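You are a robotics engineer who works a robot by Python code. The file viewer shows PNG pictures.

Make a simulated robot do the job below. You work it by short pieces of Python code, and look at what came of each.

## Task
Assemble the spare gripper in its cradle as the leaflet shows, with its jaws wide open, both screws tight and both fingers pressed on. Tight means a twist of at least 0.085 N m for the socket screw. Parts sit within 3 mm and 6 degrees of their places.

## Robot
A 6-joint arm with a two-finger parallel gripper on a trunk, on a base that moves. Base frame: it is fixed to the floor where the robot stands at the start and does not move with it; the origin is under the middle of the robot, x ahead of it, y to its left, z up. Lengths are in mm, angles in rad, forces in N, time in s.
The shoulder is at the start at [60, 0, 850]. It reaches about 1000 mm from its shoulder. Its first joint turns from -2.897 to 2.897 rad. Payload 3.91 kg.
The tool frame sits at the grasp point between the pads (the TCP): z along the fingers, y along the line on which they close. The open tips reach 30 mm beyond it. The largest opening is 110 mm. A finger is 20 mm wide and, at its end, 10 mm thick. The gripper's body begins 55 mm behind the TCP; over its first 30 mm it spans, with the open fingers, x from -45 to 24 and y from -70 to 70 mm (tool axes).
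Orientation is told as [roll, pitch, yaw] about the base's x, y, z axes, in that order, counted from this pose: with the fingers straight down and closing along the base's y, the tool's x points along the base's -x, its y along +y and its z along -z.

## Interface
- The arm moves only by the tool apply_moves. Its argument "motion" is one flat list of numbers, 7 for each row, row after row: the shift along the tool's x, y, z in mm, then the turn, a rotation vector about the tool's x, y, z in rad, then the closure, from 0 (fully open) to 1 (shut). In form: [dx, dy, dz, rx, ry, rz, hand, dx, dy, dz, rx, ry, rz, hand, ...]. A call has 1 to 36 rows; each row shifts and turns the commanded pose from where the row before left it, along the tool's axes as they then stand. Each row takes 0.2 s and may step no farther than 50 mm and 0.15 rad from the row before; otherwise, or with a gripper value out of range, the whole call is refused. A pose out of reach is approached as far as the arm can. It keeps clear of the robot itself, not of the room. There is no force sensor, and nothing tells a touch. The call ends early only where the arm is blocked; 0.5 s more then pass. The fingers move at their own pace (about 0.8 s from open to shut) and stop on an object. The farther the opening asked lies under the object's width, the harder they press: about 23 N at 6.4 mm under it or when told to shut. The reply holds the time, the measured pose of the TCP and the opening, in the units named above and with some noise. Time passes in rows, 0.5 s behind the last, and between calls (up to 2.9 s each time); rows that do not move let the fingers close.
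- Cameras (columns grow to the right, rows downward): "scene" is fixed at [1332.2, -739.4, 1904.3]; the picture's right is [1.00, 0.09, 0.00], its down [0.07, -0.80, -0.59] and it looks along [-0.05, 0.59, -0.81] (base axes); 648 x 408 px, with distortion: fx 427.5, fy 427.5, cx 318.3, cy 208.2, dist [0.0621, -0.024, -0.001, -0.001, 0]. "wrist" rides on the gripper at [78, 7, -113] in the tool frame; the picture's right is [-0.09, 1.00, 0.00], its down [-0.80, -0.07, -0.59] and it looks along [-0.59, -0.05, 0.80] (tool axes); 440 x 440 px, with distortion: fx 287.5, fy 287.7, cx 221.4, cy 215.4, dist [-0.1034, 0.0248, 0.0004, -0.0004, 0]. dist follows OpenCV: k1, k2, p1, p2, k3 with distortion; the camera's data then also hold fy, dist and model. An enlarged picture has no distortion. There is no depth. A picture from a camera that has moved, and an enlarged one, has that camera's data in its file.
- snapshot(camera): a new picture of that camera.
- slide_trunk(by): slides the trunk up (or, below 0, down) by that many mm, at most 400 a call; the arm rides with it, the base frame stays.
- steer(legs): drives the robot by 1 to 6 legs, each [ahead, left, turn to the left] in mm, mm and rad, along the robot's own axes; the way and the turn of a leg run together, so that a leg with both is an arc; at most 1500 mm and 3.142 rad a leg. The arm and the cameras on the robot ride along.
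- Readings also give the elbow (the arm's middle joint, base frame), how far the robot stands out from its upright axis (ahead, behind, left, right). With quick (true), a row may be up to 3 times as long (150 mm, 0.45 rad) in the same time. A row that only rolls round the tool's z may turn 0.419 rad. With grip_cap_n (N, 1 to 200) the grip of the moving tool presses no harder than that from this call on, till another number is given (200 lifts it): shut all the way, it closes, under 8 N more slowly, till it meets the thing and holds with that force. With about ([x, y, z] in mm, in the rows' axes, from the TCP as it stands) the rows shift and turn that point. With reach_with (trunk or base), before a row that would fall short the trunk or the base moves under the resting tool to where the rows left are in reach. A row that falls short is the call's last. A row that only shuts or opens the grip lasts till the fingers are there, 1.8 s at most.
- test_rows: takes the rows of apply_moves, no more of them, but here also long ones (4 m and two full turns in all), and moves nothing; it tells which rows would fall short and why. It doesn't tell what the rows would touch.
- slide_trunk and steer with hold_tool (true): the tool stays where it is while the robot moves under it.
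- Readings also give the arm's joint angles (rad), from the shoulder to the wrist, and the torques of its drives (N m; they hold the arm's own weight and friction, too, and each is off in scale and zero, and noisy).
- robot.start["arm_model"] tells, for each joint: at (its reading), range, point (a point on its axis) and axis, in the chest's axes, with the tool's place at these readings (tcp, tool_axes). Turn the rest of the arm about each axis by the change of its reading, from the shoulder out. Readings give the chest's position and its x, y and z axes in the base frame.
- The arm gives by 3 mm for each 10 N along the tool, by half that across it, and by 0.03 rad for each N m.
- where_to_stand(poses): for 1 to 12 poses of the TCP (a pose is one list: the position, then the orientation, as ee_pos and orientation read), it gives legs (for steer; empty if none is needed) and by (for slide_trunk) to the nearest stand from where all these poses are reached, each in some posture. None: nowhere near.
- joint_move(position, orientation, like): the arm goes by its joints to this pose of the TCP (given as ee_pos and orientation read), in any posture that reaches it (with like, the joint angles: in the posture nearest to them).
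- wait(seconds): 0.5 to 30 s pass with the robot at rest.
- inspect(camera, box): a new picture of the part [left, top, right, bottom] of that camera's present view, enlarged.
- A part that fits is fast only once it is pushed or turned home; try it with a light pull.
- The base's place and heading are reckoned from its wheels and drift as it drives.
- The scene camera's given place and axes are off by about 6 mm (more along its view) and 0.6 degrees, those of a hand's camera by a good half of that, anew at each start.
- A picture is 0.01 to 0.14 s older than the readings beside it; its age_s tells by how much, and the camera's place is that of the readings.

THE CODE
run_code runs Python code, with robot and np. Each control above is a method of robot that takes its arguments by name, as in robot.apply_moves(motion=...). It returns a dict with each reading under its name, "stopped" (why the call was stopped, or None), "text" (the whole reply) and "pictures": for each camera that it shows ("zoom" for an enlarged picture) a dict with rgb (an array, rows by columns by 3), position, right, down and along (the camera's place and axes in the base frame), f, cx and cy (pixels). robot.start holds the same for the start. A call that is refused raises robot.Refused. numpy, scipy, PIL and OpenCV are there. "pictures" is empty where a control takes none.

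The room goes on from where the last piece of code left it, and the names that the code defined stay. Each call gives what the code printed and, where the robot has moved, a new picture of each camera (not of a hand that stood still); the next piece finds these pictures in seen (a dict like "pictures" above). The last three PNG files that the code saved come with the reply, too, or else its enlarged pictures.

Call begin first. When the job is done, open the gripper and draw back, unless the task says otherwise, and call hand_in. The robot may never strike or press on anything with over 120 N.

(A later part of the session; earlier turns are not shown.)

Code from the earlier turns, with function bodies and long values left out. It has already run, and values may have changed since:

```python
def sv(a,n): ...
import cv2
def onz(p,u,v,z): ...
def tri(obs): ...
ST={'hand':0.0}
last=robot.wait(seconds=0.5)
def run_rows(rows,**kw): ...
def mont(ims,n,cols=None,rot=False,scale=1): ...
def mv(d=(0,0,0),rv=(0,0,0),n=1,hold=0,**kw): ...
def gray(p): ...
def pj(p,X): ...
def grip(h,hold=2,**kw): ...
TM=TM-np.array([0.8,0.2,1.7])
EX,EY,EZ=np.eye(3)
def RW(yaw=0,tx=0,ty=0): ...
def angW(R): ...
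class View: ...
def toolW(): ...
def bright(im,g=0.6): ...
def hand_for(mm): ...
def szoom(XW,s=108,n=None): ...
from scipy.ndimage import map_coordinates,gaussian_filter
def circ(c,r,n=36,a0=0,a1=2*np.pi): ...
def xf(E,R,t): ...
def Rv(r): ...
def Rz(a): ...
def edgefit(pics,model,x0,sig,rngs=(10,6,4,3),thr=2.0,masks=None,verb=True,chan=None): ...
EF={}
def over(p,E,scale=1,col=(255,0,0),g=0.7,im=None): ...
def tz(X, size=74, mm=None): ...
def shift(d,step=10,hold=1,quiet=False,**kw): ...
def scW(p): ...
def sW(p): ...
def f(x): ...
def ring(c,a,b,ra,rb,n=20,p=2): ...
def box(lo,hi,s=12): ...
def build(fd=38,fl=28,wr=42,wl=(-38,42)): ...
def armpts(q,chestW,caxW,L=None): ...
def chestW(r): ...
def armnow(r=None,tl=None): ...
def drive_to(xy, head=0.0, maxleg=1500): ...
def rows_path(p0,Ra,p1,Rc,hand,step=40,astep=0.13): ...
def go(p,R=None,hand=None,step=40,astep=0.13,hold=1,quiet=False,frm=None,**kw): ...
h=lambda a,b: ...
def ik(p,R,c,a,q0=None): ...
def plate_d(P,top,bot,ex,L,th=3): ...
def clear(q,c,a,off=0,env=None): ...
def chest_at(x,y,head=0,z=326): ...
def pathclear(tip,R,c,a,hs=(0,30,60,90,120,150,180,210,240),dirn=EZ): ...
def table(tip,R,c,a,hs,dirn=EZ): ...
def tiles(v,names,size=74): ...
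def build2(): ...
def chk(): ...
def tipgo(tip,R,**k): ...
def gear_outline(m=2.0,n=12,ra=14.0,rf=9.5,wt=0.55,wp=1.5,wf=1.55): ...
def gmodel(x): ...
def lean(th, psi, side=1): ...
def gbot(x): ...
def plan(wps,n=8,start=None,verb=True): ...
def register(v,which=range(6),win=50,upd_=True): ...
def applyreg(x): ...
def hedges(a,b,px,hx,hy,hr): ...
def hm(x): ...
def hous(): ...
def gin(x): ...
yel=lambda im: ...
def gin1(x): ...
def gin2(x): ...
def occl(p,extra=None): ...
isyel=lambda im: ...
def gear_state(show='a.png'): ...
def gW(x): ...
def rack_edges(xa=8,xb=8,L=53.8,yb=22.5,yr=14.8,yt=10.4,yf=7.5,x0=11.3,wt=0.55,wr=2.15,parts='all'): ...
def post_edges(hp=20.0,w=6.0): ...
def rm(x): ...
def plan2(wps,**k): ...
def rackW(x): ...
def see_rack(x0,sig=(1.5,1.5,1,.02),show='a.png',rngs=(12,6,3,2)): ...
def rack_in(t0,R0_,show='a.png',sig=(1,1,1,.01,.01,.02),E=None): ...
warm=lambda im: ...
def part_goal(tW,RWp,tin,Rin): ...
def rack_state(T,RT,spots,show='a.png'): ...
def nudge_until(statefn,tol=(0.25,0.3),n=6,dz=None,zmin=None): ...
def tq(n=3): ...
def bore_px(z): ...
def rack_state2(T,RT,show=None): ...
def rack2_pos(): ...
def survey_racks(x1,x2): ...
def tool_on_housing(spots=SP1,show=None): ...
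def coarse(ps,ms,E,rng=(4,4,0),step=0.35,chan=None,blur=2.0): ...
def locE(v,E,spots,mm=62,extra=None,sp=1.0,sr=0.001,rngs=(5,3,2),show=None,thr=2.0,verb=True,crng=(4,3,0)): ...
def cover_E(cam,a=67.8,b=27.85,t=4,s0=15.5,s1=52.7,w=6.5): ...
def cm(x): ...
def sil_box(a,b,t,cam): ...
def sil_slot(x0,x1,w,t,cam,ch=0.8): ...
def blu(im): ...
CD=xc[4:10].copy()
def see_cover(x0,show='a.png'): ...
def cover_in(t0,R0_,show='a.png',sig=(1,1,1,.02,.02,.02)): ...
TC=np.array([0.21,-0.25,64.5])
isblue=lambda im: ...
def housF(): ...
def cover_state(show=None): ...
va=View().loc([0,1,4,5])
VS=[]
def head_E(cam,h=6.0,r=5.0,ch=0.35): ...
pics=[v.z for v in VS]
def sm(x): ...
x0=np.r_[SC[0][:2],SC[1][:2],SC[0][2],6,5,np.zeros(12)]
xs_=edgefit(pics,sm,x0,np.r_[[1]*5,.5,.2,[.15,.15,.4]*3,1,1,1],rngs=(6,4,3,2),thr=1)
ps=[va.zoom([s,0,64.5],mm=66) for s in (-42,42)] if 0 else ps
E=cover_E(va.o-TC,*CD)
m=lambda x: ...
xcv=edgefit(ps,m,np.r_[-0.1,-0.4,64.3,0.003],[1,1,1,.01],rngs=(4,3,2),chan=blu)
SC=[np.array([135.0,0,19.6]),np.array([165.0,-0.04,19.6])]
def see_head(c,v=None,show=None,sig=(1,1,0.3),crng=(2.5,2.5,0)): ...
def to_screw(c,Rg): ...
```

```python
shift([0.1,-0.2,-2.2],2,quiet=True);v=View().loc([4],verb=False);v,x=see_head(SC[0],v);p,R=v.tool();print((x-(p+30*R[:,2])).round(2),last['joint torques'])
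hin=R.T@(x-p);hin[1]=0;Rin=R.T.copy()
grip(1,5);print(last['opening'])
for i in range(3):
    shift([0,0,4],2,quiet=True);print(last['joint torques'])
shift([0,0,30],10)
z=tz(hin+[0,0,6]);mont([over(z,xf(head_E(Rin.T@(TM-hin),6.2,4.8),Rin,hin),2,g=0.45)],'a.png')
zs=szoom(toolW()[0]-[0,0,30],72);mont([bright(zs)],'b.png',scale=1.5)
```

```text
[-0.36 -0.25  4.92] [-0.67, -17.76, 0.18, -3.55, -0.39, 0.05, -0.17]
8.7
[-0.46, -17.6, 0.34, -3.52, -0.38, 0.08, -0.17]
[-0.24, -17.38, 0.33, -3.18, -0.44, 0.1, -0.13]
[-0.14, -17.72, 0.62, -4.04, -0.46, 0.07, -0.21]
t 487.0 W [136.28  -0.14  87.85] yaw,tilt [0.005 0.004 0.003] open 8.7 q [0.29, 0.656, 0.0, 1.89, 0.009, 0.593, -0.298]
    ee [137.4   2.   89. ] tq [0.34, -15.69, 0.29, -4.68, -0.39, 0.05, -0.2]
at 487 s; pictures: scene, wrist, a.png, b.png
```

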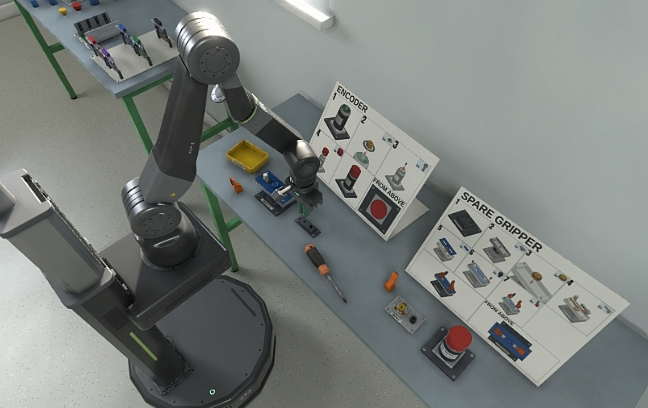

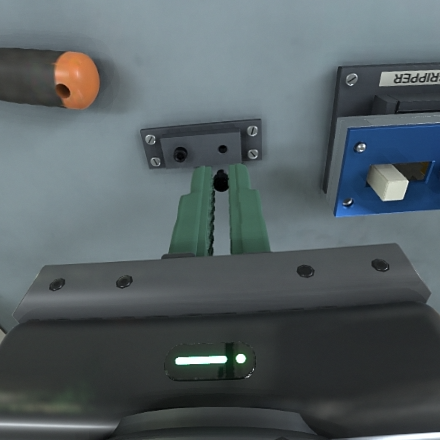

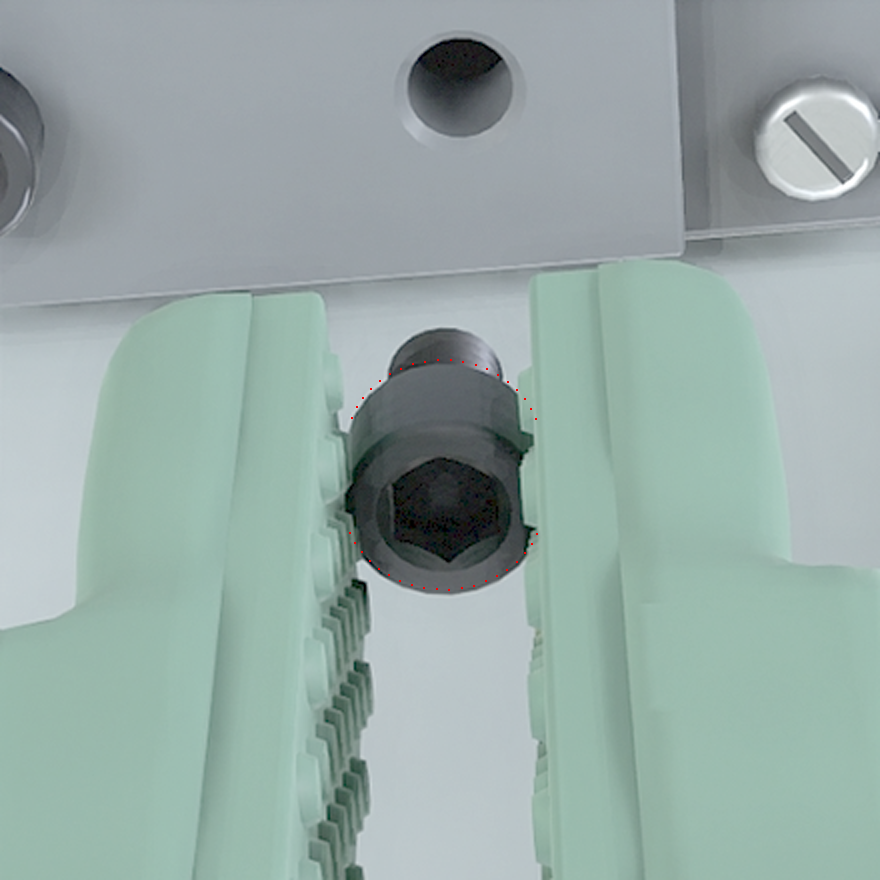

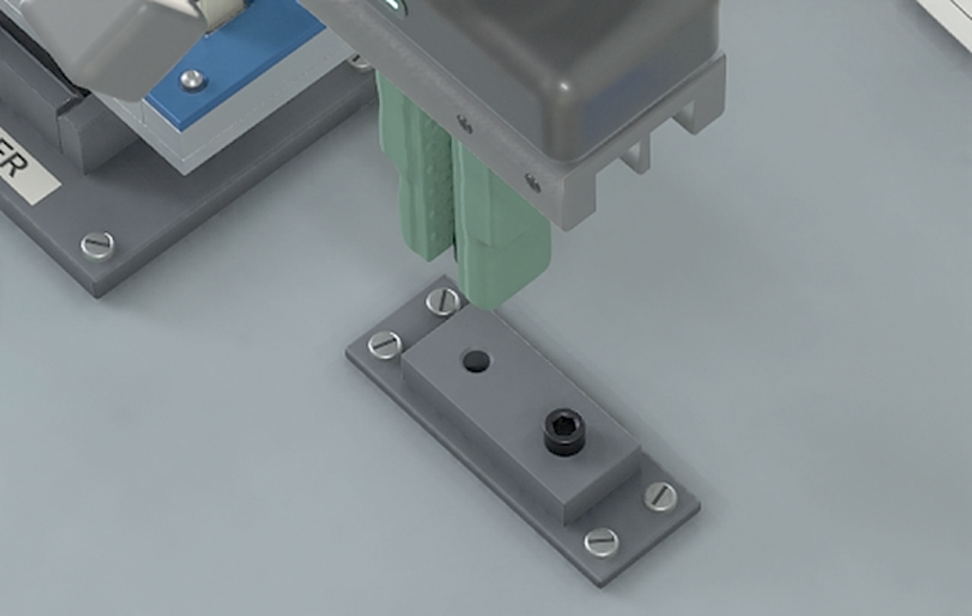

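```python
for L in (7,8,9,10): print(L,(pj(z,hin+Rin@[0,-2.6,-6.2-L])[0]*2).round(0),end=' ')
xcv=np.array([-0.08,-0.49,64.6,0.003]);POST=[np.array([-45.9,-0.3]),np.array([45.2,-0.5])]
def hullmask(p,pts,d=6):
    m=np.zeros(p['rgb'].shape[:2],np.uint8);cv2.fillConvexPoly(m,cv2.convexHull(np.clip(pj(p,pts),-2000,2000).astype(np.int32)),1)
    return cv2.dilate(m,np.ones((2*d+1,2*d+1)))==0
def boxpts(c,hx,hy,z0,z1): return np.array([[c[0]+i*hx,c[1]+j*hy,k] for i in(-1,1) for j in(-1,1) for k in (z0,z1)])
OCC=[boxpts(P,7,6.5,62,82) for P in POST]+[boxpts([0,-0.4],10,10,64,74)]
def locC(v,spots,mm=62,show=None,sp=1.0,sr=0.001,crng=(3,3,0),verb=True,occ=(),extra=None):
    E=xf(cover_E(Rz(-xcv[3])@(v.o-xcv[:3]),*CD),Rz(xcv[3]),xcv[:3])
    ps=[v.zoom(s,mm=mm) for s in spots];ms=[occl(p,extra) for p in ps];o=v.o.copy()
    for p,m_ in zip(ps,ms):
        for b in list(OCC)+list(occ): m_&=hullmask(p,b)
    d0=coarse(ps,ms,E,crng,chan=blu)
    def m(x): return xf(xf(E,np.eye(3),-o),Rv(x[3:]),o+x[:3])
    x=edgefit(ps,m,np.r_[d0,0,0,0],[sp]*3+[sr]*3,rngs=(5,3,2),masks=ms,verb=False,chan=blu,thr=3)
    Ri=Rv(x[3:]).T;v.o=o-Ri@x[:3];v.R=Ri@v.R;v.ps=[v.pic(p) for p in ps]
    if show: mont([over(p,np.vstack([E]+[circ(h_,4.0) for h_ in HOLE]),1.4) for p in v.ps],show)
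    if verb: print('locC shift',-x[:3].round(2),(-1000*x[3:]).round(1),'rms',round(EF['rms'],2),'n',EF['n'],'sd',EF['sd'][:3].round(2))
    return v
HOLE=[xcv[:3]+Rz(xcv[3])@[s*60.95,s*18.0,0] for s in (-1,1)];print(HOLE)
YS=-0.646;Rs=RW(YS);SL=8.0
stip=hin+Rin@[0,0,-6.2-SL];print(stip)
shift([0,0,70],25,quiet=True);go(HOLE[0]+[0,0,55]-Rs@stip,Rs,step=30);go(HOLE[0]+[0,0,20]-Rs@stip,Rs,step=10)
SPS=[[[-52,-5,64],[-20,-15,64]],[[52,5,64],[25,-10,64]]]
def screw_state(j,show=None):
    v=View();locC(v,SPS[j],show=show);p,R=v.tool();e=p+R@stip-HOLE[j];print('tip-hole',e.round(2),'axis',(R@Rin@EZ).round(4),'yaw',angW(R)[0].round(3));return v,e,e,angW(R)
v,e,em,a=screw_state(0,'a.png')
```

```text
7 [437. 330.] 8 [437. 321.] 9 [437. 312.] 10 [437. 303.] [array([-60.976, -18.673,  64.6  ]), array([60.816, 17.693, 64.6  ])]
[ 0.277 -0.061 39.277]
t 490.8 W [-60.6  -19.17 158.13] yaw,tilt [-0.647 -0.008 -0.004] open 8.7 q [-0.278, 0.401, 0.0, 2.004, -0.002, 0.744, 0.93]
t 492.1 W [-60.53 -18.1  124.42] yaw,tilt [-0.647  0.009  0.001] open 8.7 q [-0.276, 0.485, 0.0, 2.04, -0.002, 0.607, 0.929]
locC shift [-0.74 -1.5   0.78] [0.  0.2 0.6] rms 0.24 n 156 sd [0.19 0.17 0.25]
tip-hole [-0.52 -0.81 21.32] axis [-0.    -0.004  1.   ] yaw -0.646
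at 492 s; pictures: scene, wrist, a.png
```

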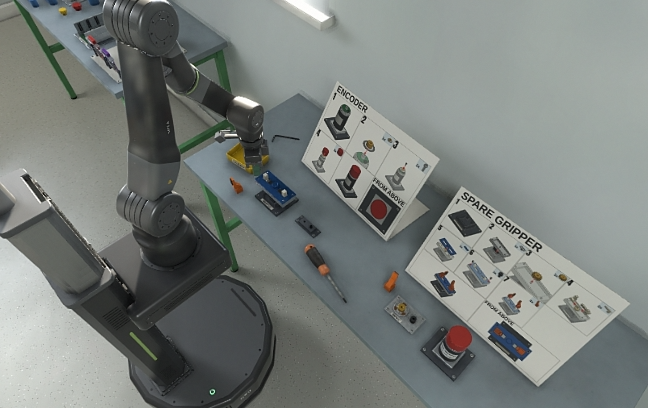

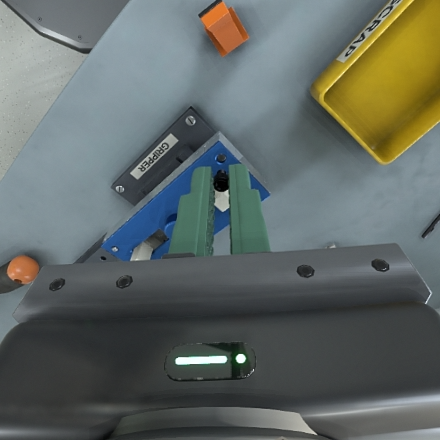

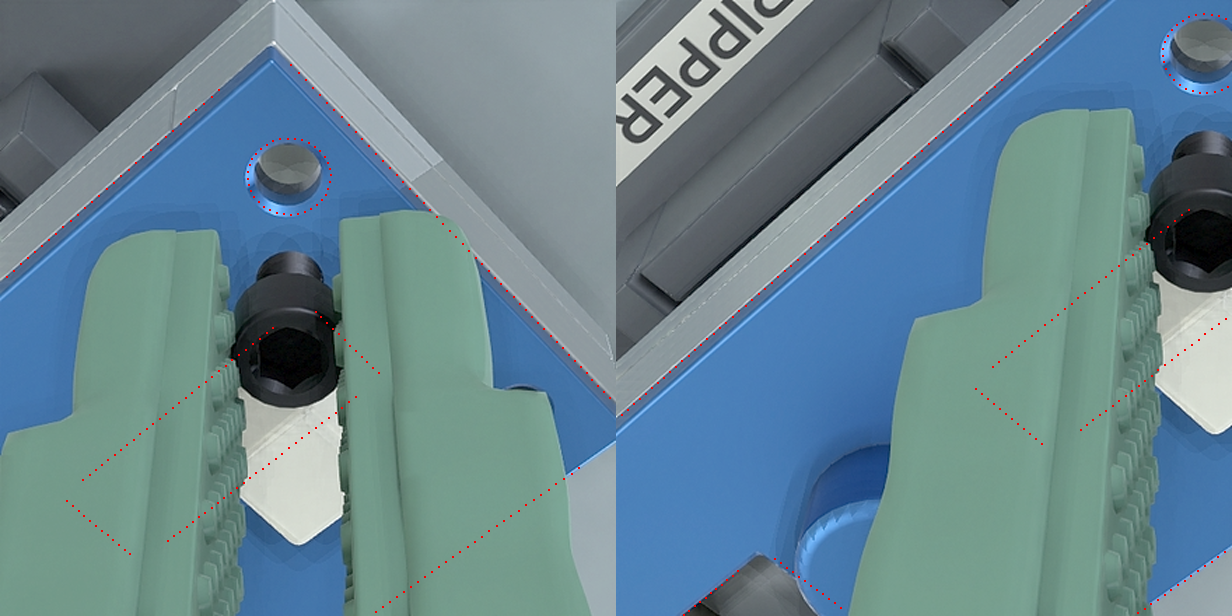

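```python
shift([-e[0]*.7,-e[1]*.7,-12],4,quiet=True);v,e,em,a=screw_state(0)
shift([-e[0]*.7,-e[1]*.7,3.5-e[2]],4,quiet=True)
v,e,em,a=nudge_until(lambda:screw_state(0,'a.png'),tol=(0.3,0.3),zmin=1.0,n=7)
```

```text
locC shift [-1.06 -1.1   1.78] [0.3 0.1 0.5] rms 0.28 n 150 sd [0.17 0.16 0.24]
tip-hole [-0.1  -0.49  9.34] axis [ 0.    -0.002  1.   ] yaw -0.646
locC shift [-0.75 -2.05  0.95] [0.1 0.2 0.5] rms 0.3 n 131 sd [0.17 0.15 0.23]
tip-hole [ 0.55 -0.39  2.85] axis [-0.001 -0.003  1.   ] yaw -0.647
locC shift [ 0.48 -0.7   1.26] [0.1 0.1 0.5] rms 0.31 n 123 sd [0.18 0.16 0.27]
tip-hole [-0.35 -0.33  2.36] axis [-0.    -0.003  1.   ] yaw -0.646
locC shift [-0.6  -1.89  0.27] [ 0.1  0.4 -0.4] rms 0.29 n 127 sd [0.17 0.15 0.25]
tip-hole [0.11 0.93 0.84] axis [ 0.    -0.005  1.   ] yaw -0.645
locC shift [-0.6  -0.37  0.29] [0.1 0.3 0.2] rms 0.3 n 124 sd [0.17 0.15 0.23]
tip-hole [-0.09  0.1   1.65] axis [-0.    -0.004  1.   ] yaw -0.646
at 496 s; pictures: scene, wrist, a.png
```

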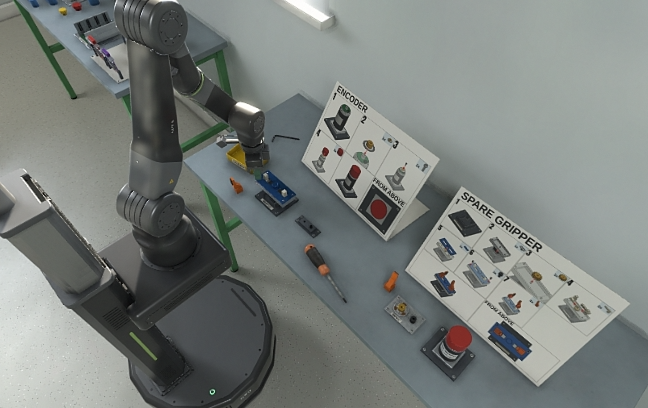

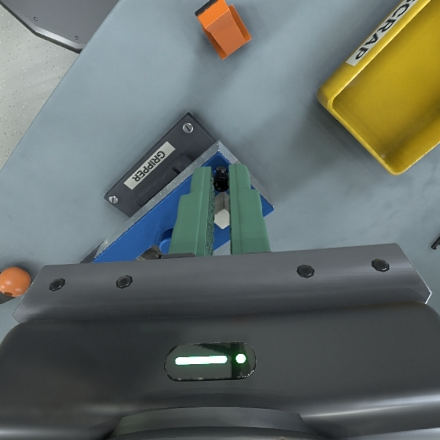

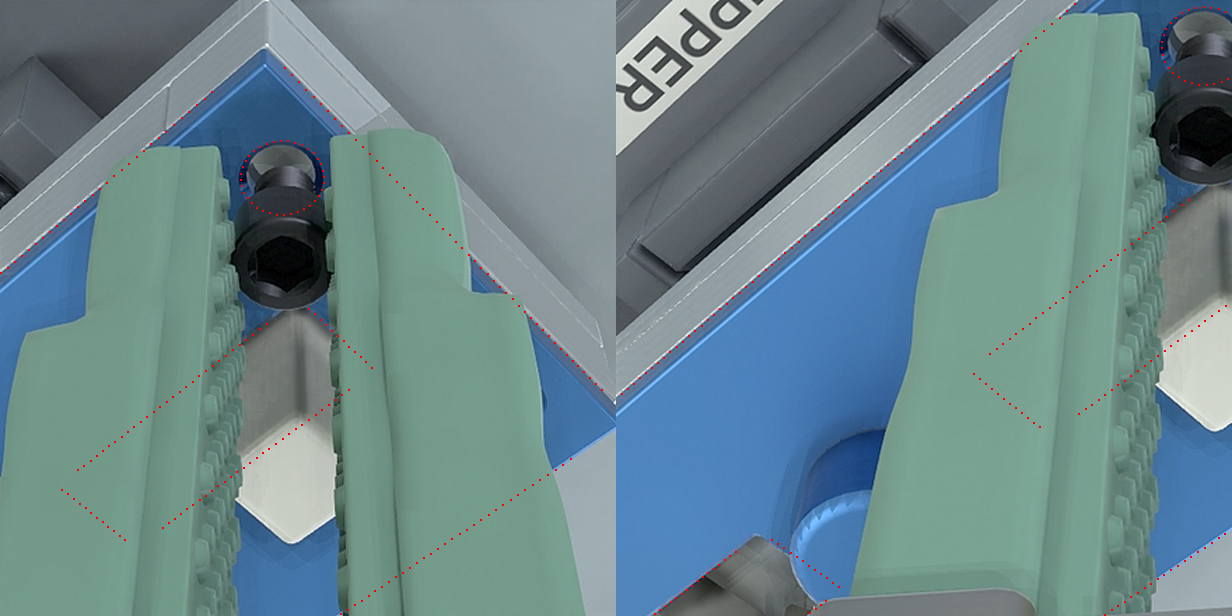

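```python
tq0=tq(4);print(tq0)
for i in range(7):
    shift([-0.3*e[0],-0.3*e[1],-1.4],2,quiet=True);t_=tq(3);print((t_-tq0).round(2))
    v,e,em,a=screw_state(0)
    if t_[1]-tq0[1]>0.8 or e[2]<-7.5: break
z=tz(hin+[0,0,6]);mont([over(z,xf(head_E(Rin.T@(TM-hin),6.2,4.8),Rin,hin),2,g=0.45)],'a.png')
```

```text
[ -0.242 -13.547   0.323  -4.067  -0.402   0.007  -0.203]
[-0.22 -0.21 -0.02  0.14 -0.01 -0.01  0.01]
locC shift [-0.7  -1.26  0.81] [ 0.  -0.2  1.8] rms 0.31 n 119 sd [0.17 0.15 0.24]
tip-hole [-0.48 -0.23  0.36] axis [-0.001 -0.004  1.   ] yaw -0.646
[-0.13 -0.28 -0.07  0.26  0.01 -0.04 -0.01]
locC shift [-0.7  -0.73  0.83] [-0.1 -0.1  1.3] rms 0.29 n 116 sd [0.17 0.15 0.24]
tip-hole [ 0.07 -0.26 -1.17] axis [-0.001 -0.004  1.   ] yaw -0.645
[ 0.42 -0.11 -0.03  0.41 -0.03  0.12 -0.02]
locC shift [-1.14 -1.87  0.38] [-0.1 -0.7  3. ] rms 0.4 n 107 sd [0.18 0.16 0.26]
tip-hole [ 0.08 -0.5  -2.63] axis [-0.001 -0.004  1.   ] yaw -0.643
[ 1.05 -0.05  0.06  0.46 -0.14  0.03  0.03]
locC shift [-1.11 -2.09 -0.16] [-0.1 -0.5  2.4] rms 0.32 n 103 sd [0.18 0.16 0.27]
tip-hole [-0.25 -0.3  -3.59] axis [ 0.002 -0.004  1.   ] yaw -0.643
[ 0.2   0.7  -0.14  0.21 -0.02 -0.31 -0.  ]
locC shift [-0.83 -2.21 -0.12] [-0.2 -0.6  2.9] rms 0.41 n 103 sd [0.18 0.16 0.27]
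tip-hole [-0.3  -0.24 -3.71] axis [ 0.    -0.004  1.   ] yaw -0.642
[ 0.77  1.6  -0.27  0.23 -0.12 -0.3   0.01]
locC shift [ 0.28 -1.89 -0.1 ] [-0.1 -0.9  3. ] rms 0.41 n 93 sd [0.24 0.23 0.55]
tip-hole [-0.01  0.37 -5.54] axis [-0.    -0.003  1.   ] yaw -0.645
at 507 s; pictures: scene, wrist, a.png
```

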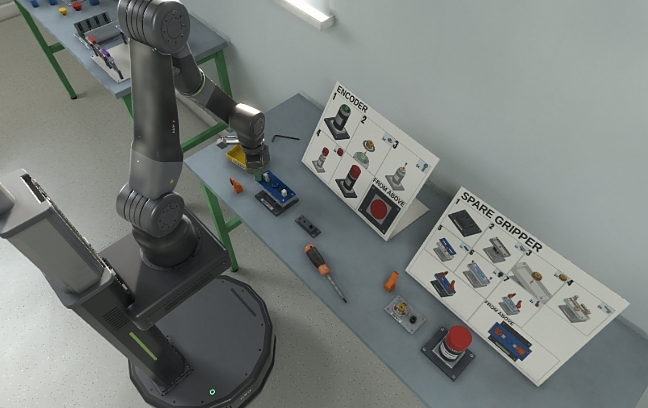

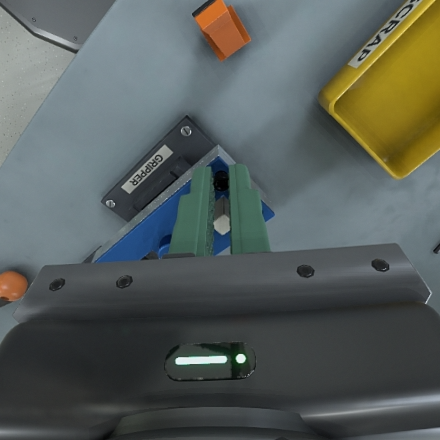

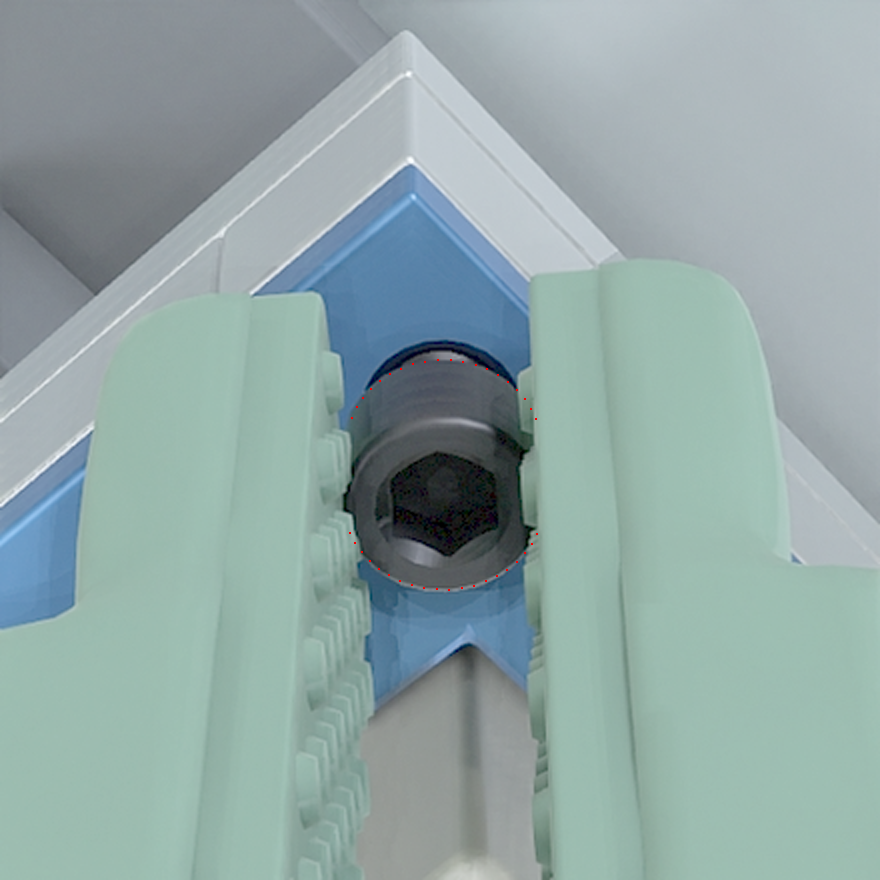

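```python
OPEN=hand_for(14.5)
def turn(a,step=0.25,dz=0,hold=1,**kw):
    n=int(np.ceil(abs(a)/step));return run_rows([[0,0,dz/n,0,0,a/n,ST['hand']]]*n+[[0]*6+[ST['hand']]]*hold,**kw)
def head_tool(c0=None,show=None):
    # head's top centre in the tool frame, its height taken as given
    c0=np.array(c0 if c0 is not None else hin,float);z=tz(c0);Rz_=np.diag([-1.,1,-1]);E=xf(head_E(Rz_@(TM-c0),6.2,4.8),Rz_,np.zeros(3));ms=[occl(z)]
    d0=coarse([z],ms,xf(E,np.eye(3),c0),(3,2,0),step=0.2);m=lambda x:xf(E,np.eye(3),x)
    x=edgefit([z],m,c0+d0,[1,1,0.05],rngs=(5,3,2),masks=ms,thr=1,verb=False)
    if show: mont([over(z,m(x),2,g=0.5)],show)
    return x,z
turn(0.5);print(tq(3).round(2));x,z1=head_tool();print(x)
grip(OPEN,2);print(tq(3).round(2),last['opening']);x,z2=head_tool();print(x)
turn(-0.5);x,z3=head_tool();print(x);v,e,em,a=screw_state(0)
mont([bright(z,0.5) for z in (z1,z2,z3)],'a.png')
```

```text
[  0.54 -11.79   0.12  -2.74  -0.44  -0.03  -0.21]
[ 0.286 -0.096 25.075]
[ -0.39 -14.14   0.29  -3.84  -0.38  -0.03  -0.18] 14.6
[-2.582 -0.496 25.072]
[-0.847 -0.204 25.064]
locC shift [-1.17 -2.42  0.3 ] [-0.1 -0.9  2.8] rms 0.54 n 84 sd [0.17 0.17 0.29]
tip-hole [ 0.42  0.18 -6.36] axis [-0.001  0.001  1.   ] yaw -0.639
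at 512 s; pictures: scene, wrist, a.png
```

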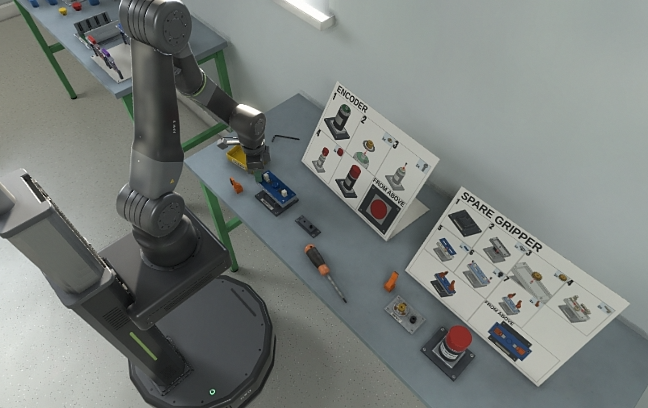

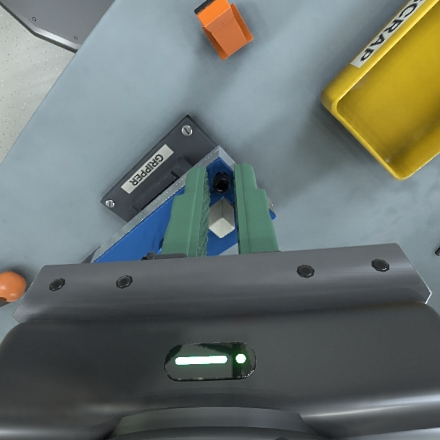

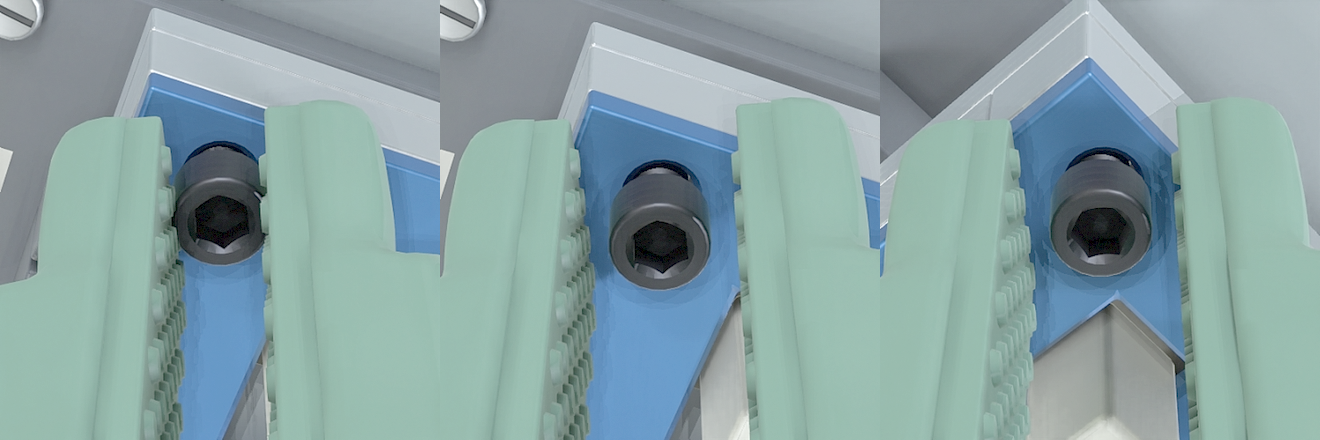

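```python
def screw_meas(j,show=None):
    v=View().loc([0,1] if j==0 else [0,4,5],sp=1.5,verb=False);locC(v,SPS[j][:1],sp=0.4,crng=(0.7,0.7,0),verb=False)
    z=v.zoom(HOLE[j]+[0,0,7]);E=head_E(v.o-HOLE[j],6.2,4.8);ms=[occl(z)]
    c=HOLE[j]+[0,0,8.5];d0=coarse([z],ms,xf(E,np.eye(3),c),(0,0,3.5),step=0.2);m=lambda x:xf(E,np.eye(3),x)
    x=edgefit([z],m,c+d0,[.05,.05,1],rngs=(5,3,2),masks=ms,thr=1,verb=False);p,R=v.tool();tp=p+30*R[:,2]
    print('head above cover',round(x[2]-6.2-HOLE[j][2],2),'| tips-hole',(tp-HOLE[j]).round(2),'yaw',angW(R).round(3))
    v.z=z;v.im=over(z,m(x),1,g=0.5)
    if show: sv(v.im,show)
    return v,x,tp-HOLE[j]
def stroke(push=0.0,cap=10,A=1.0,meas=False):
    turn(-A/2,0.3,hold=0);grip(1,1,grip_cap_n=cap)
    if push: mv([0,0,push])
    turn(A,0.2);t_=tq(meas) if meas else np.array(last['joint torques']);o=last['opening']
    grip(OPEN,1)
    if push: mv([0,0,-push])
    turn(-A/2,0.3);return t_,o
v,x,e=screw_meas(0);ims=[v.im]
for i in range(7):
    t_,o=stroke(1.3);print(i,o,t_.round(2))
    if i in (0,3,6): v,x,e=screw_meas(0);ims.append(v.im)
mont(ims,'a.png',2)
```

```text
head above cover 3.97 | tips-hole [0.79 0.63 2.16] yaw [-0.642  0.003  0.002]
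0 8.8 [  0.79 -13.33   0.1   -3.03  -0.31   0.19  -0.16]
head above cover 3.71 | tips-hole [0.01 0.03 2.87] yaw [-0.64   0.005 -0.002]
1 8.9 [ -0.04 -12.75   0.24  -3.47  -0.34  -0.01  -0.22]
2 8.9 [ -0.02 -13.59   0.63  -2.86  -0.54   0.13  -0.25]
3 9.1 [ -0.49 -12.82   0.36  -4.55  -0.44  -0.25  -0.18]
head above cover 3.47 | tips-hole [0.88 0.37 0.81] yaw [-0.647  0.001 -0.003]
4 9.2 [ -0.32 -12.85   0.78  -2.15  -0.33   0.16  -0.17]
5 9.2 [ -0.86 -13.44   0.23  -4.53  -0.48  -0.22  -0.17]
6 9.2 [  0.53 -12.57   0.55  -3.38  -0.35   0.14  -0.22]
head above cover 2.61 | tips-hole [0.24 0.5  2.05] yaw [-0.643  0.004 -0.002]
at 557 s; pictures: scene, wrist, a.png
```

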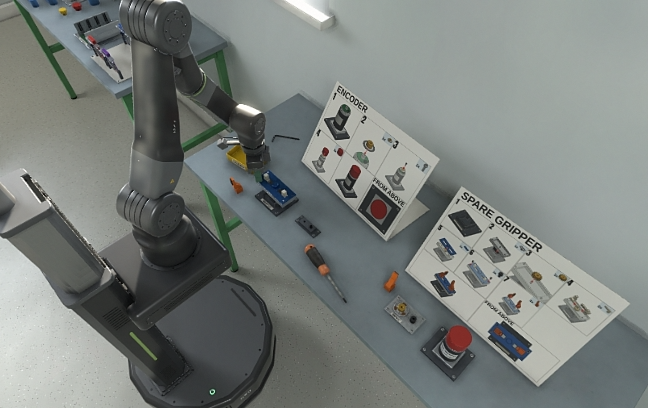

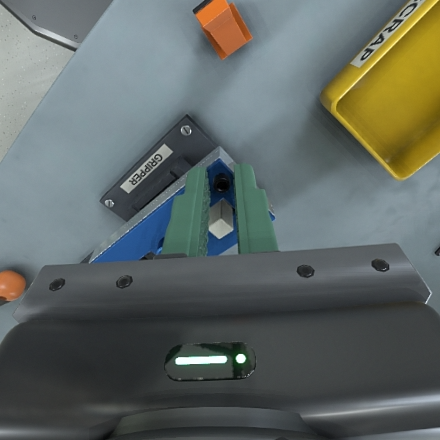

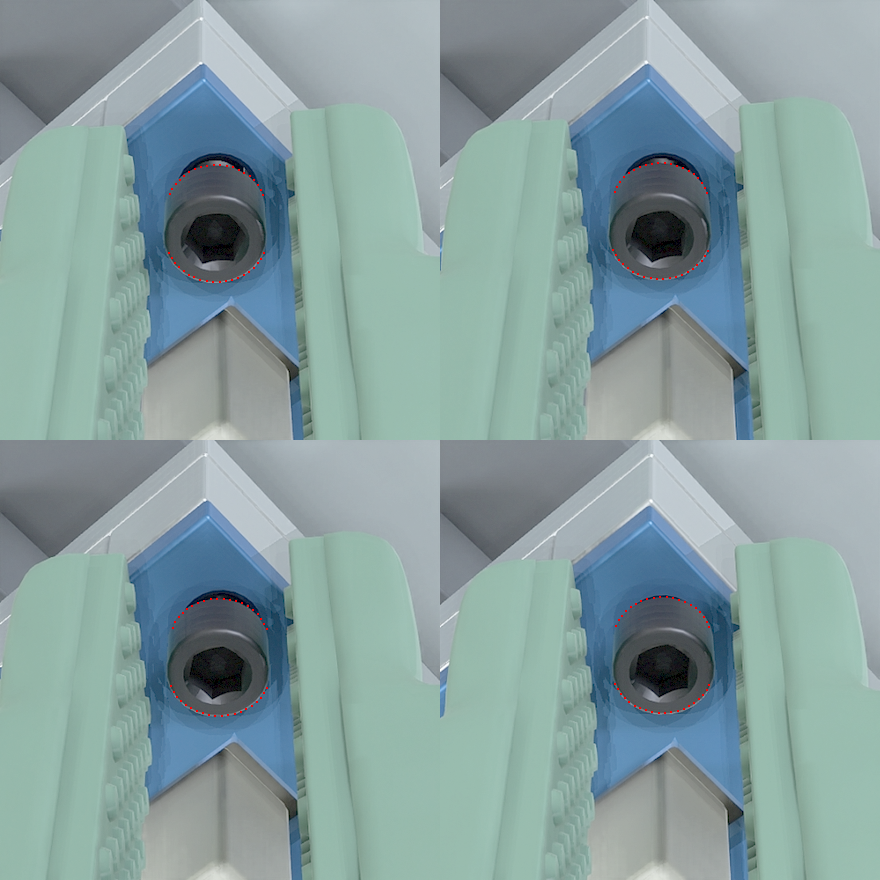

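```python
def hex_angle(z,c,dz=-0.45):
    a=np.linspace(0,2*np.pi,180,endpoint=False);g=np.log(gaussian_filter(gray(z),0.7)+4);F=0
    for r in (2.55,2.65,2.75):
        q=pj(z,np.c_[c[0]+r*np.cos(a),c[1]+r*np.sin(a),0*a+c[2]+dz]);s=map_coordinates(g,[q[:,1],q[:,0]],order=1)
        F=F+(-(s-s.mean())*np.exp(6j*a)).mean()
    return np.degrees(np.angle(F)/6),abs(F)
def meas(j):
    v,x,e=screw_meas(j);h_=hex_angle(v.z,x);print('    hex',np.round(h_,2));return v,x,e,h_[0]
v,x,e,h_=meas(0);ims=[v.im]
for i in range(12):
    t_,o=stroke(0,A=1.0);print(i,o,t_.round(2))
    if i%3==2:
        v,x,e,h_=meas(0);ims.append(v.im)
        if x[2]-6.2-64.6<0.7: break
mont(ims[-4:],'a.png',2)
```

```text
head above cover 2.61 | tips-hole [0.24 0.5  2.04] yaw [-0.643  0.004 -0.002]
    hex [-18.19   0.58]
0 9.2 [ -0.54 -14.11   0.18  -4.61  -0.41  -0.09  -0.2 ]
1 8.8 [  0.41 -14.84   0.44  -3.22  -0.43   0.08  -0.22]
2 9.3 [ -0.21 -13.57   0.21  -3.51  -0.38  -0.2   -0.21]
head above cover 2.0 | tips-hole [0.03 0.03 2.94] yaw [-0.644  0.003 -0.001]
    hex [-17.77   0.63]
3 9.1 [ -0.41 -13.36   0.31  -4.08  -0.38  -0.02  -0.22]
4 8.9 [ -0.19 -13.53   0.2   -4.69  -0.32  -0.11  -0.21]
5 9.4 [ -0.38 -13.63   0.26  -4.46  -0.49  -0.1   -0.2 ]
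head above cover 1.6 | tips-hole [0.54 0.46 1.56] yaw [-0.645  0.001 -0.001]
    hex [-15.82   0.74]
6 9.1 [ -0.51 -14.79   0.54  -3.32  -0.43   0.03  -0.2 ]
7 9.0 [ -0.64 -13.05   0.58  -4.91  -0.43  -0.35  -0.24]
8 9.3 [ -1.51 -13.19   0.55  -4.08  -0.31  -0.11  -0.2 ]
head above cover 0.97 | tips-hole [0.18 0.75 2.92] yaw [-0.65   0.004  0.005]
    hex [-12.3    0.62]
9 9.3 [ -2.38 -14.36   0.08  -4.39  -0.2   -0.38  -0.21]
10 9.4 [ -1.44 -13.83   0.43  -3.61  -0.29  -0.13  -0.18]
11 9.7 [ -0.08 -14.21   0.25  -4.84  -0.48  -0.1   -0.14]
head above cover 0.54 | tips-hole [ 0.33 -0.33  3.69] yaw [-0.649  0.002  0.   ]
    hex [-3.18  0.61]
at 620 s; pictures: scene, wrist, a.png
```

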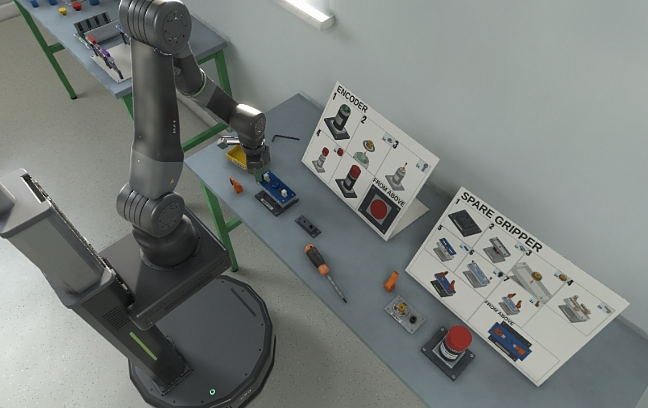

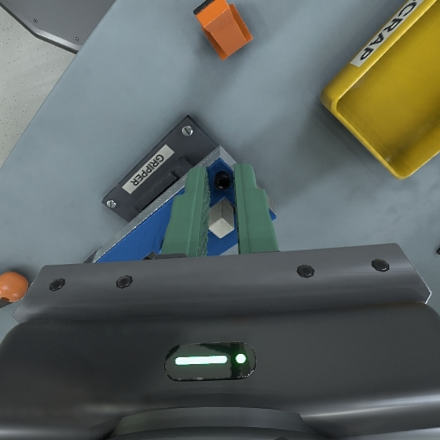

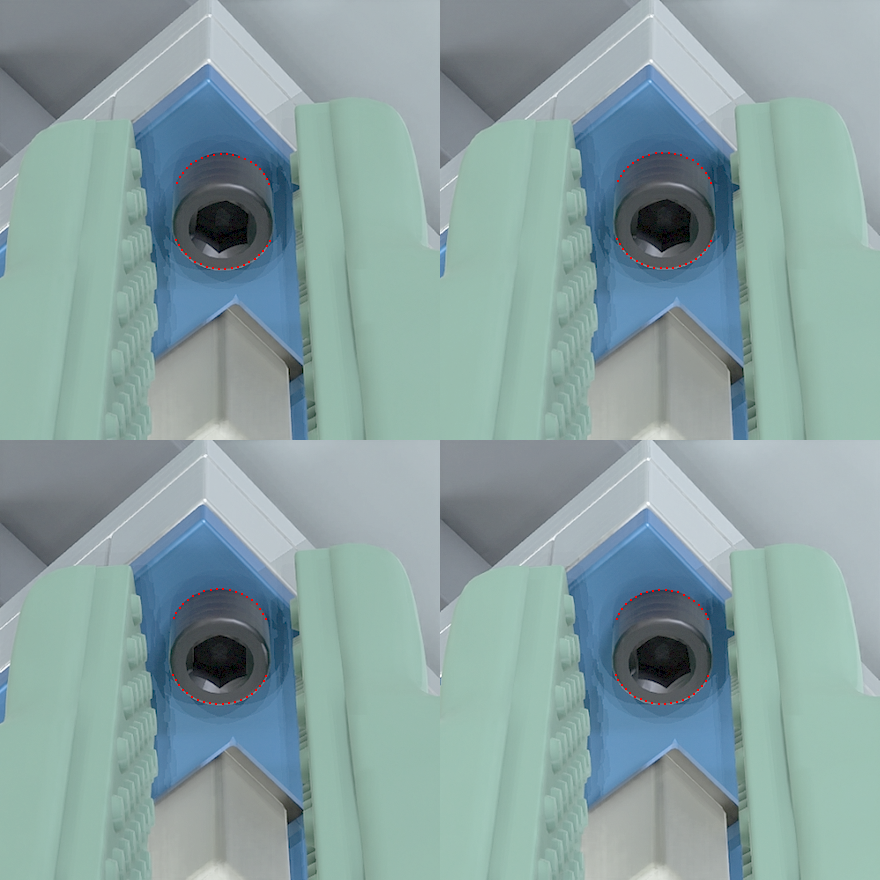

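```python
shift([-0.2,0,-1.4],2,quiet=True);v,x,e,h0=meas(0);b6=tq(20);print('free',b6.round(3))
for i in range(7):
    t_,o=stroke(0,A=0.7,meas=10);print(i,o,(t_-b6).round(3))
    v,x,e,h_=meas(0);dh=(h0-h_+10)%60-10;print('    turned',round(dh,1));h0=h_
    if dh<25: break
sv(v.im,'a.png')
```

```text
head above cover -0.59 | tips-hole [0.29 0.24 0.92] yaw [-0.652  0.002  0.002]
    hex [14.83  0.24]
free [ -0.362 -14.009   0.37   -3.788  -0.41   -0.004  -0.182]
0 8.9 [ 0.394 -0.436  0.044 -0.143 -0.114 -0.012 -0.022]
head above cover -0.01 | tips-hole [0.39 1.02 1.35] yaw [-0.651  0.003 -0.003]
    hex [19.56  0.61]
    turned -4.7
at 639 s; pictures: scene, wrist, a.png
```

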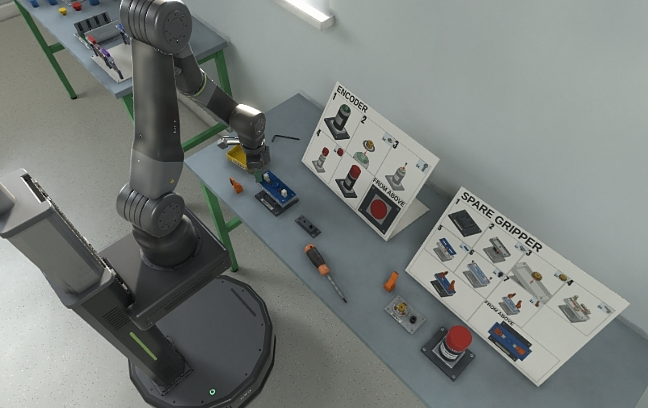

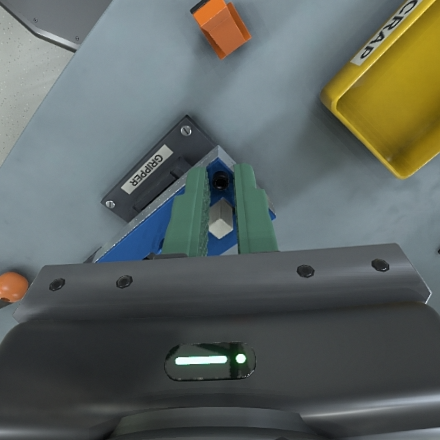

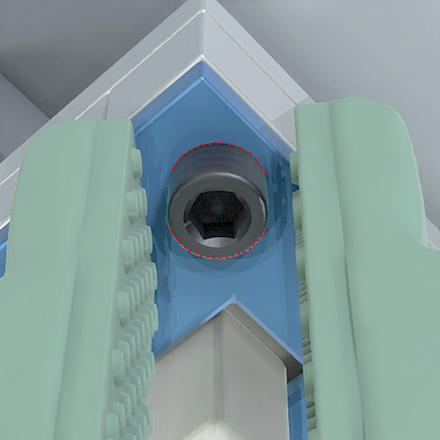

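```python
def meas(j):
    v,x,e=screw_meas(j);z=v.z;best=None
    for dx in np.arange(-0.6,0.61,0.3):
        for dy in np.arange(-0.6,0.61,0.3):
            h_=hex_angle(z,x+[dx,dy,0])
            if best is None or h_[1]>best[1]: best=h_
    print('    hex',np.round(best,2));return v,x,e,best[0]
v,x,e,h0=meas(0)
for i in range(7):
    t_,o=stroke(0,A=0.7,meas=10);print(i,o,(t_-b6).round(3))
    v,x,e,h_=meas(0);dh=(h0-h_+10)%60-10;print('    turned',round(dh,1));h0=h_
    if dh<25: break
sv(v.im,'a.png')
```

```text
head above cover -0.01 | tips-hole [0.39 1.02 1.35] yaw [-0.651  0.003 -0.003]
    hex [19.69  0.61]
0 9.1 [ 0.558 -0.203 -0.07  -0.069 -0.118 -0.003 -0.017]
head above cover -0.11 | tips-hole [0.17 0.3  1.53] yaw [-0.65  -0.     0.002]
    hex [-17.73   0.63]
    turned 37.4
1 9.3 [-0.936  0.077 -0.12  -0.236  0.245 -0.205 -0.022]
head above cover 0.9 | tips-hole [0.17 1.01 1.5 ] yaw [-0.649  0.006 -0.002]
    hex [1.85 0.7 ]
    turned 40.4
2 8.8 [-0.576 -0.03   0.019 -0.273  0.188 -0.194 -0.016]
head above cover 0.51 | tips-hole [0.35 0.32 0.85] yaw [-0.647  0.003  0.   ]
    hex [22.13  0.61]
    turned 39.7
3 8.7 [-0.924 -0.518 -0.112 -0.3    0.275 -0.104 -0.024]
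head above cover 0.69 | tips-hole [0.76 1.66 0.53] yaw [-0.65   0.002 -0.002]
    hex [-18.01   0.54]
    turned 40.1
4 9.5 [-0.227 -0.032 -0.062 -0.949 -0.022 -0.463  0.012]
head above cover 0.79 | tips-hole [1.05 0.58 1.18] yaw [-0.646 -0.001 -0.   ]
    hex [0.83 0.77]
    turned 41.2
5 8.9 [ 0.704  0.33   0.041  0.586 -0.088  0.127  0.001]
head above cover -0.57 | tips-hole [-0.94  0.72  1.6 ] yaw [-0.649  0.005  0.001]
    hex [23.04  0.52]
    turned 37.8
6 9.0 [ 0.009 -0.522 -0.153  0.036  0.051  0.031  0.022]
head above cover 0.22 | tips-hole [-0.29 -0.5   1.68] yaw [-0.647  0.004  0.002]
    hex [-12.96   0.78]
    turned 36.0
at 705 s; pictures: scene, wrist, a.png
```

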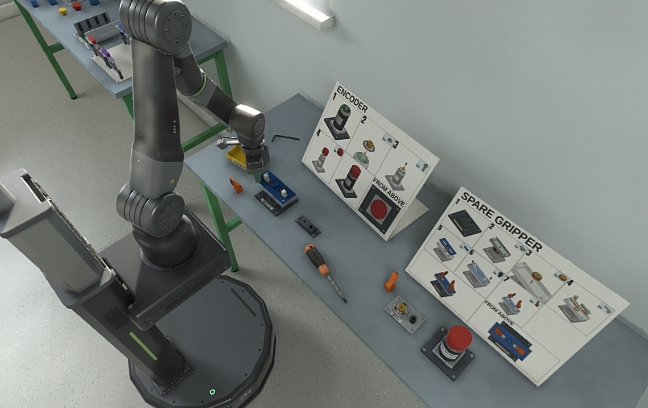

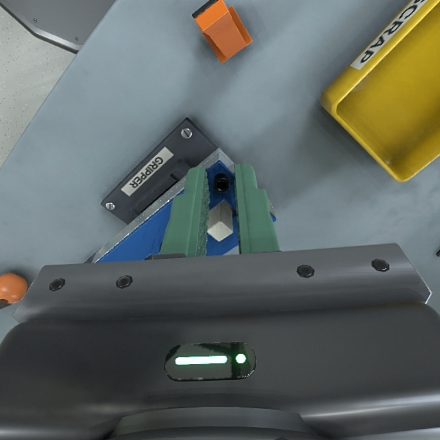

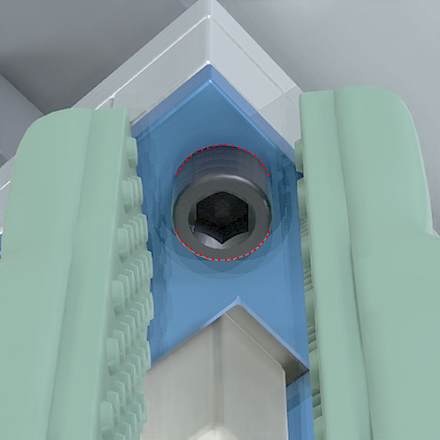

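```python
for i in range(5):
    t_,o=stroke(0,A=0.7,meas=16);print(i,o,(t_-b6).round(3))
    v,x,e,h_=meas(0);dh=(h0-h_+10)%60-10;print('    turned',round(dh,1));h0=h_
    if dh<20: break
sv(v.im,'a.png')
```

```text
0 8.7 [ 0.574  0.616 -0.058  0.564 -0.025  0.095 -0.022]
head above cover -0.37 | tips-hole [-0.35  0.38  1.43] yaw [-0.653  0.    -0.002]
    hex [-17.42   0.68]
    turned 4.5
at 718 s; pictures: scene, wrist, a.png
```

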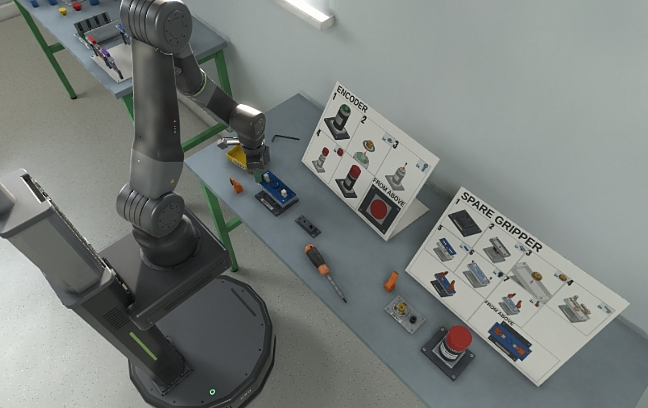

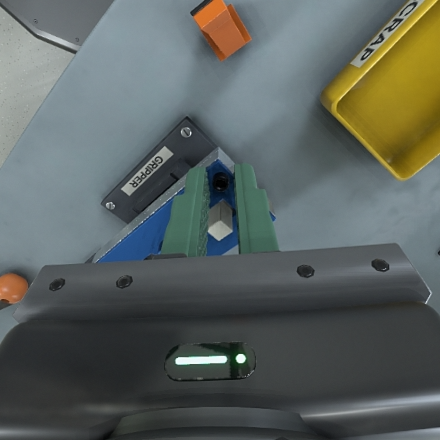

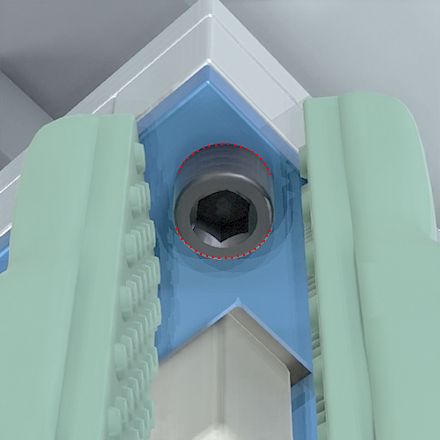

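```python
HEX=[h0,None]
grip(OPEN,0,grip_cap_n=200);shift([0,0,45],8,quiet=True)
go((60,-10,150),RW(-0.3),step=35)
def to_screw(c,Rg):
    go(c+[0,0,110],Rg,hand=hand_for(19));go(c+[0,0,70],Rg,step=15);go(c+[0,0,42],Rg,step=10)
    for dz in (5,-1.5,-4.6):
        v=View().loc([4,5],verb=False);v,x=see_head(c,v,'a.png');p,R=v.tool();e=x+[0,0,dz]-(p+30*R[:,2]);print('head',x.round(2),'move',e.round(2))
        shift(e*[.7,.7,1],3,quiet=True)
    v=View().loc([4,5],verb=False);v,x=see_head(c,v,'a.png');p,R=v.tool();print('head-tip',(x-(p+30*R[:,2])).round(2),angW(R),last['joint torques']);return v,x
v,x=to_screw(SC[1],RW(0))
```

```text
t 721.2 W [ 60.11  -7.32 149.58] yaw,tilt [-0.291  0.007  0.001] open 14.9 q [0.086, 0.457, 0.0, 1.957, 0.003, 0.723, 0.208]
t 722.9 W [165.02   0.77 129.55] yaw,tilt [-0.001 -0.003 -0.   ] open 18.6 q [0.354, 0.579, 0.0, 1.829, -0.003, 0.735, -0.347]
t 723.9 W [165.1   -0.82  88.99] yaw,tilt [ 0.001 -0.004 -0.001] open 18.6 q [0.354, 0.67, 0.0, 1.854, -0.003, 0.621, -0.347]
t 725.0 W [164.72   0.39  62.94] yaw,tilt [-0.     0.001  0.006] open 18.6 q [0.358, 0.733, 0.0, 1.857, 0.012, 0.552, -0.365]
head [164.94   0.17  19.46] move [ 1.17  0.63 -7.66]
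head [164.85   0.18  19.45] move [-0.71 -0.64 -5.76]
head [165.11  -0.    19.9 ] move [ 0.15 -0.04 -3.21]
no landmarks
head-tip [-0.01  1.39  3.37] [ 0.    -0.     0.007] [0.08, -18.37, 0.53, -3.49, -0.33, -0.1, -0.3]
at 727 s; pictures: scene, wrist, a.png
```

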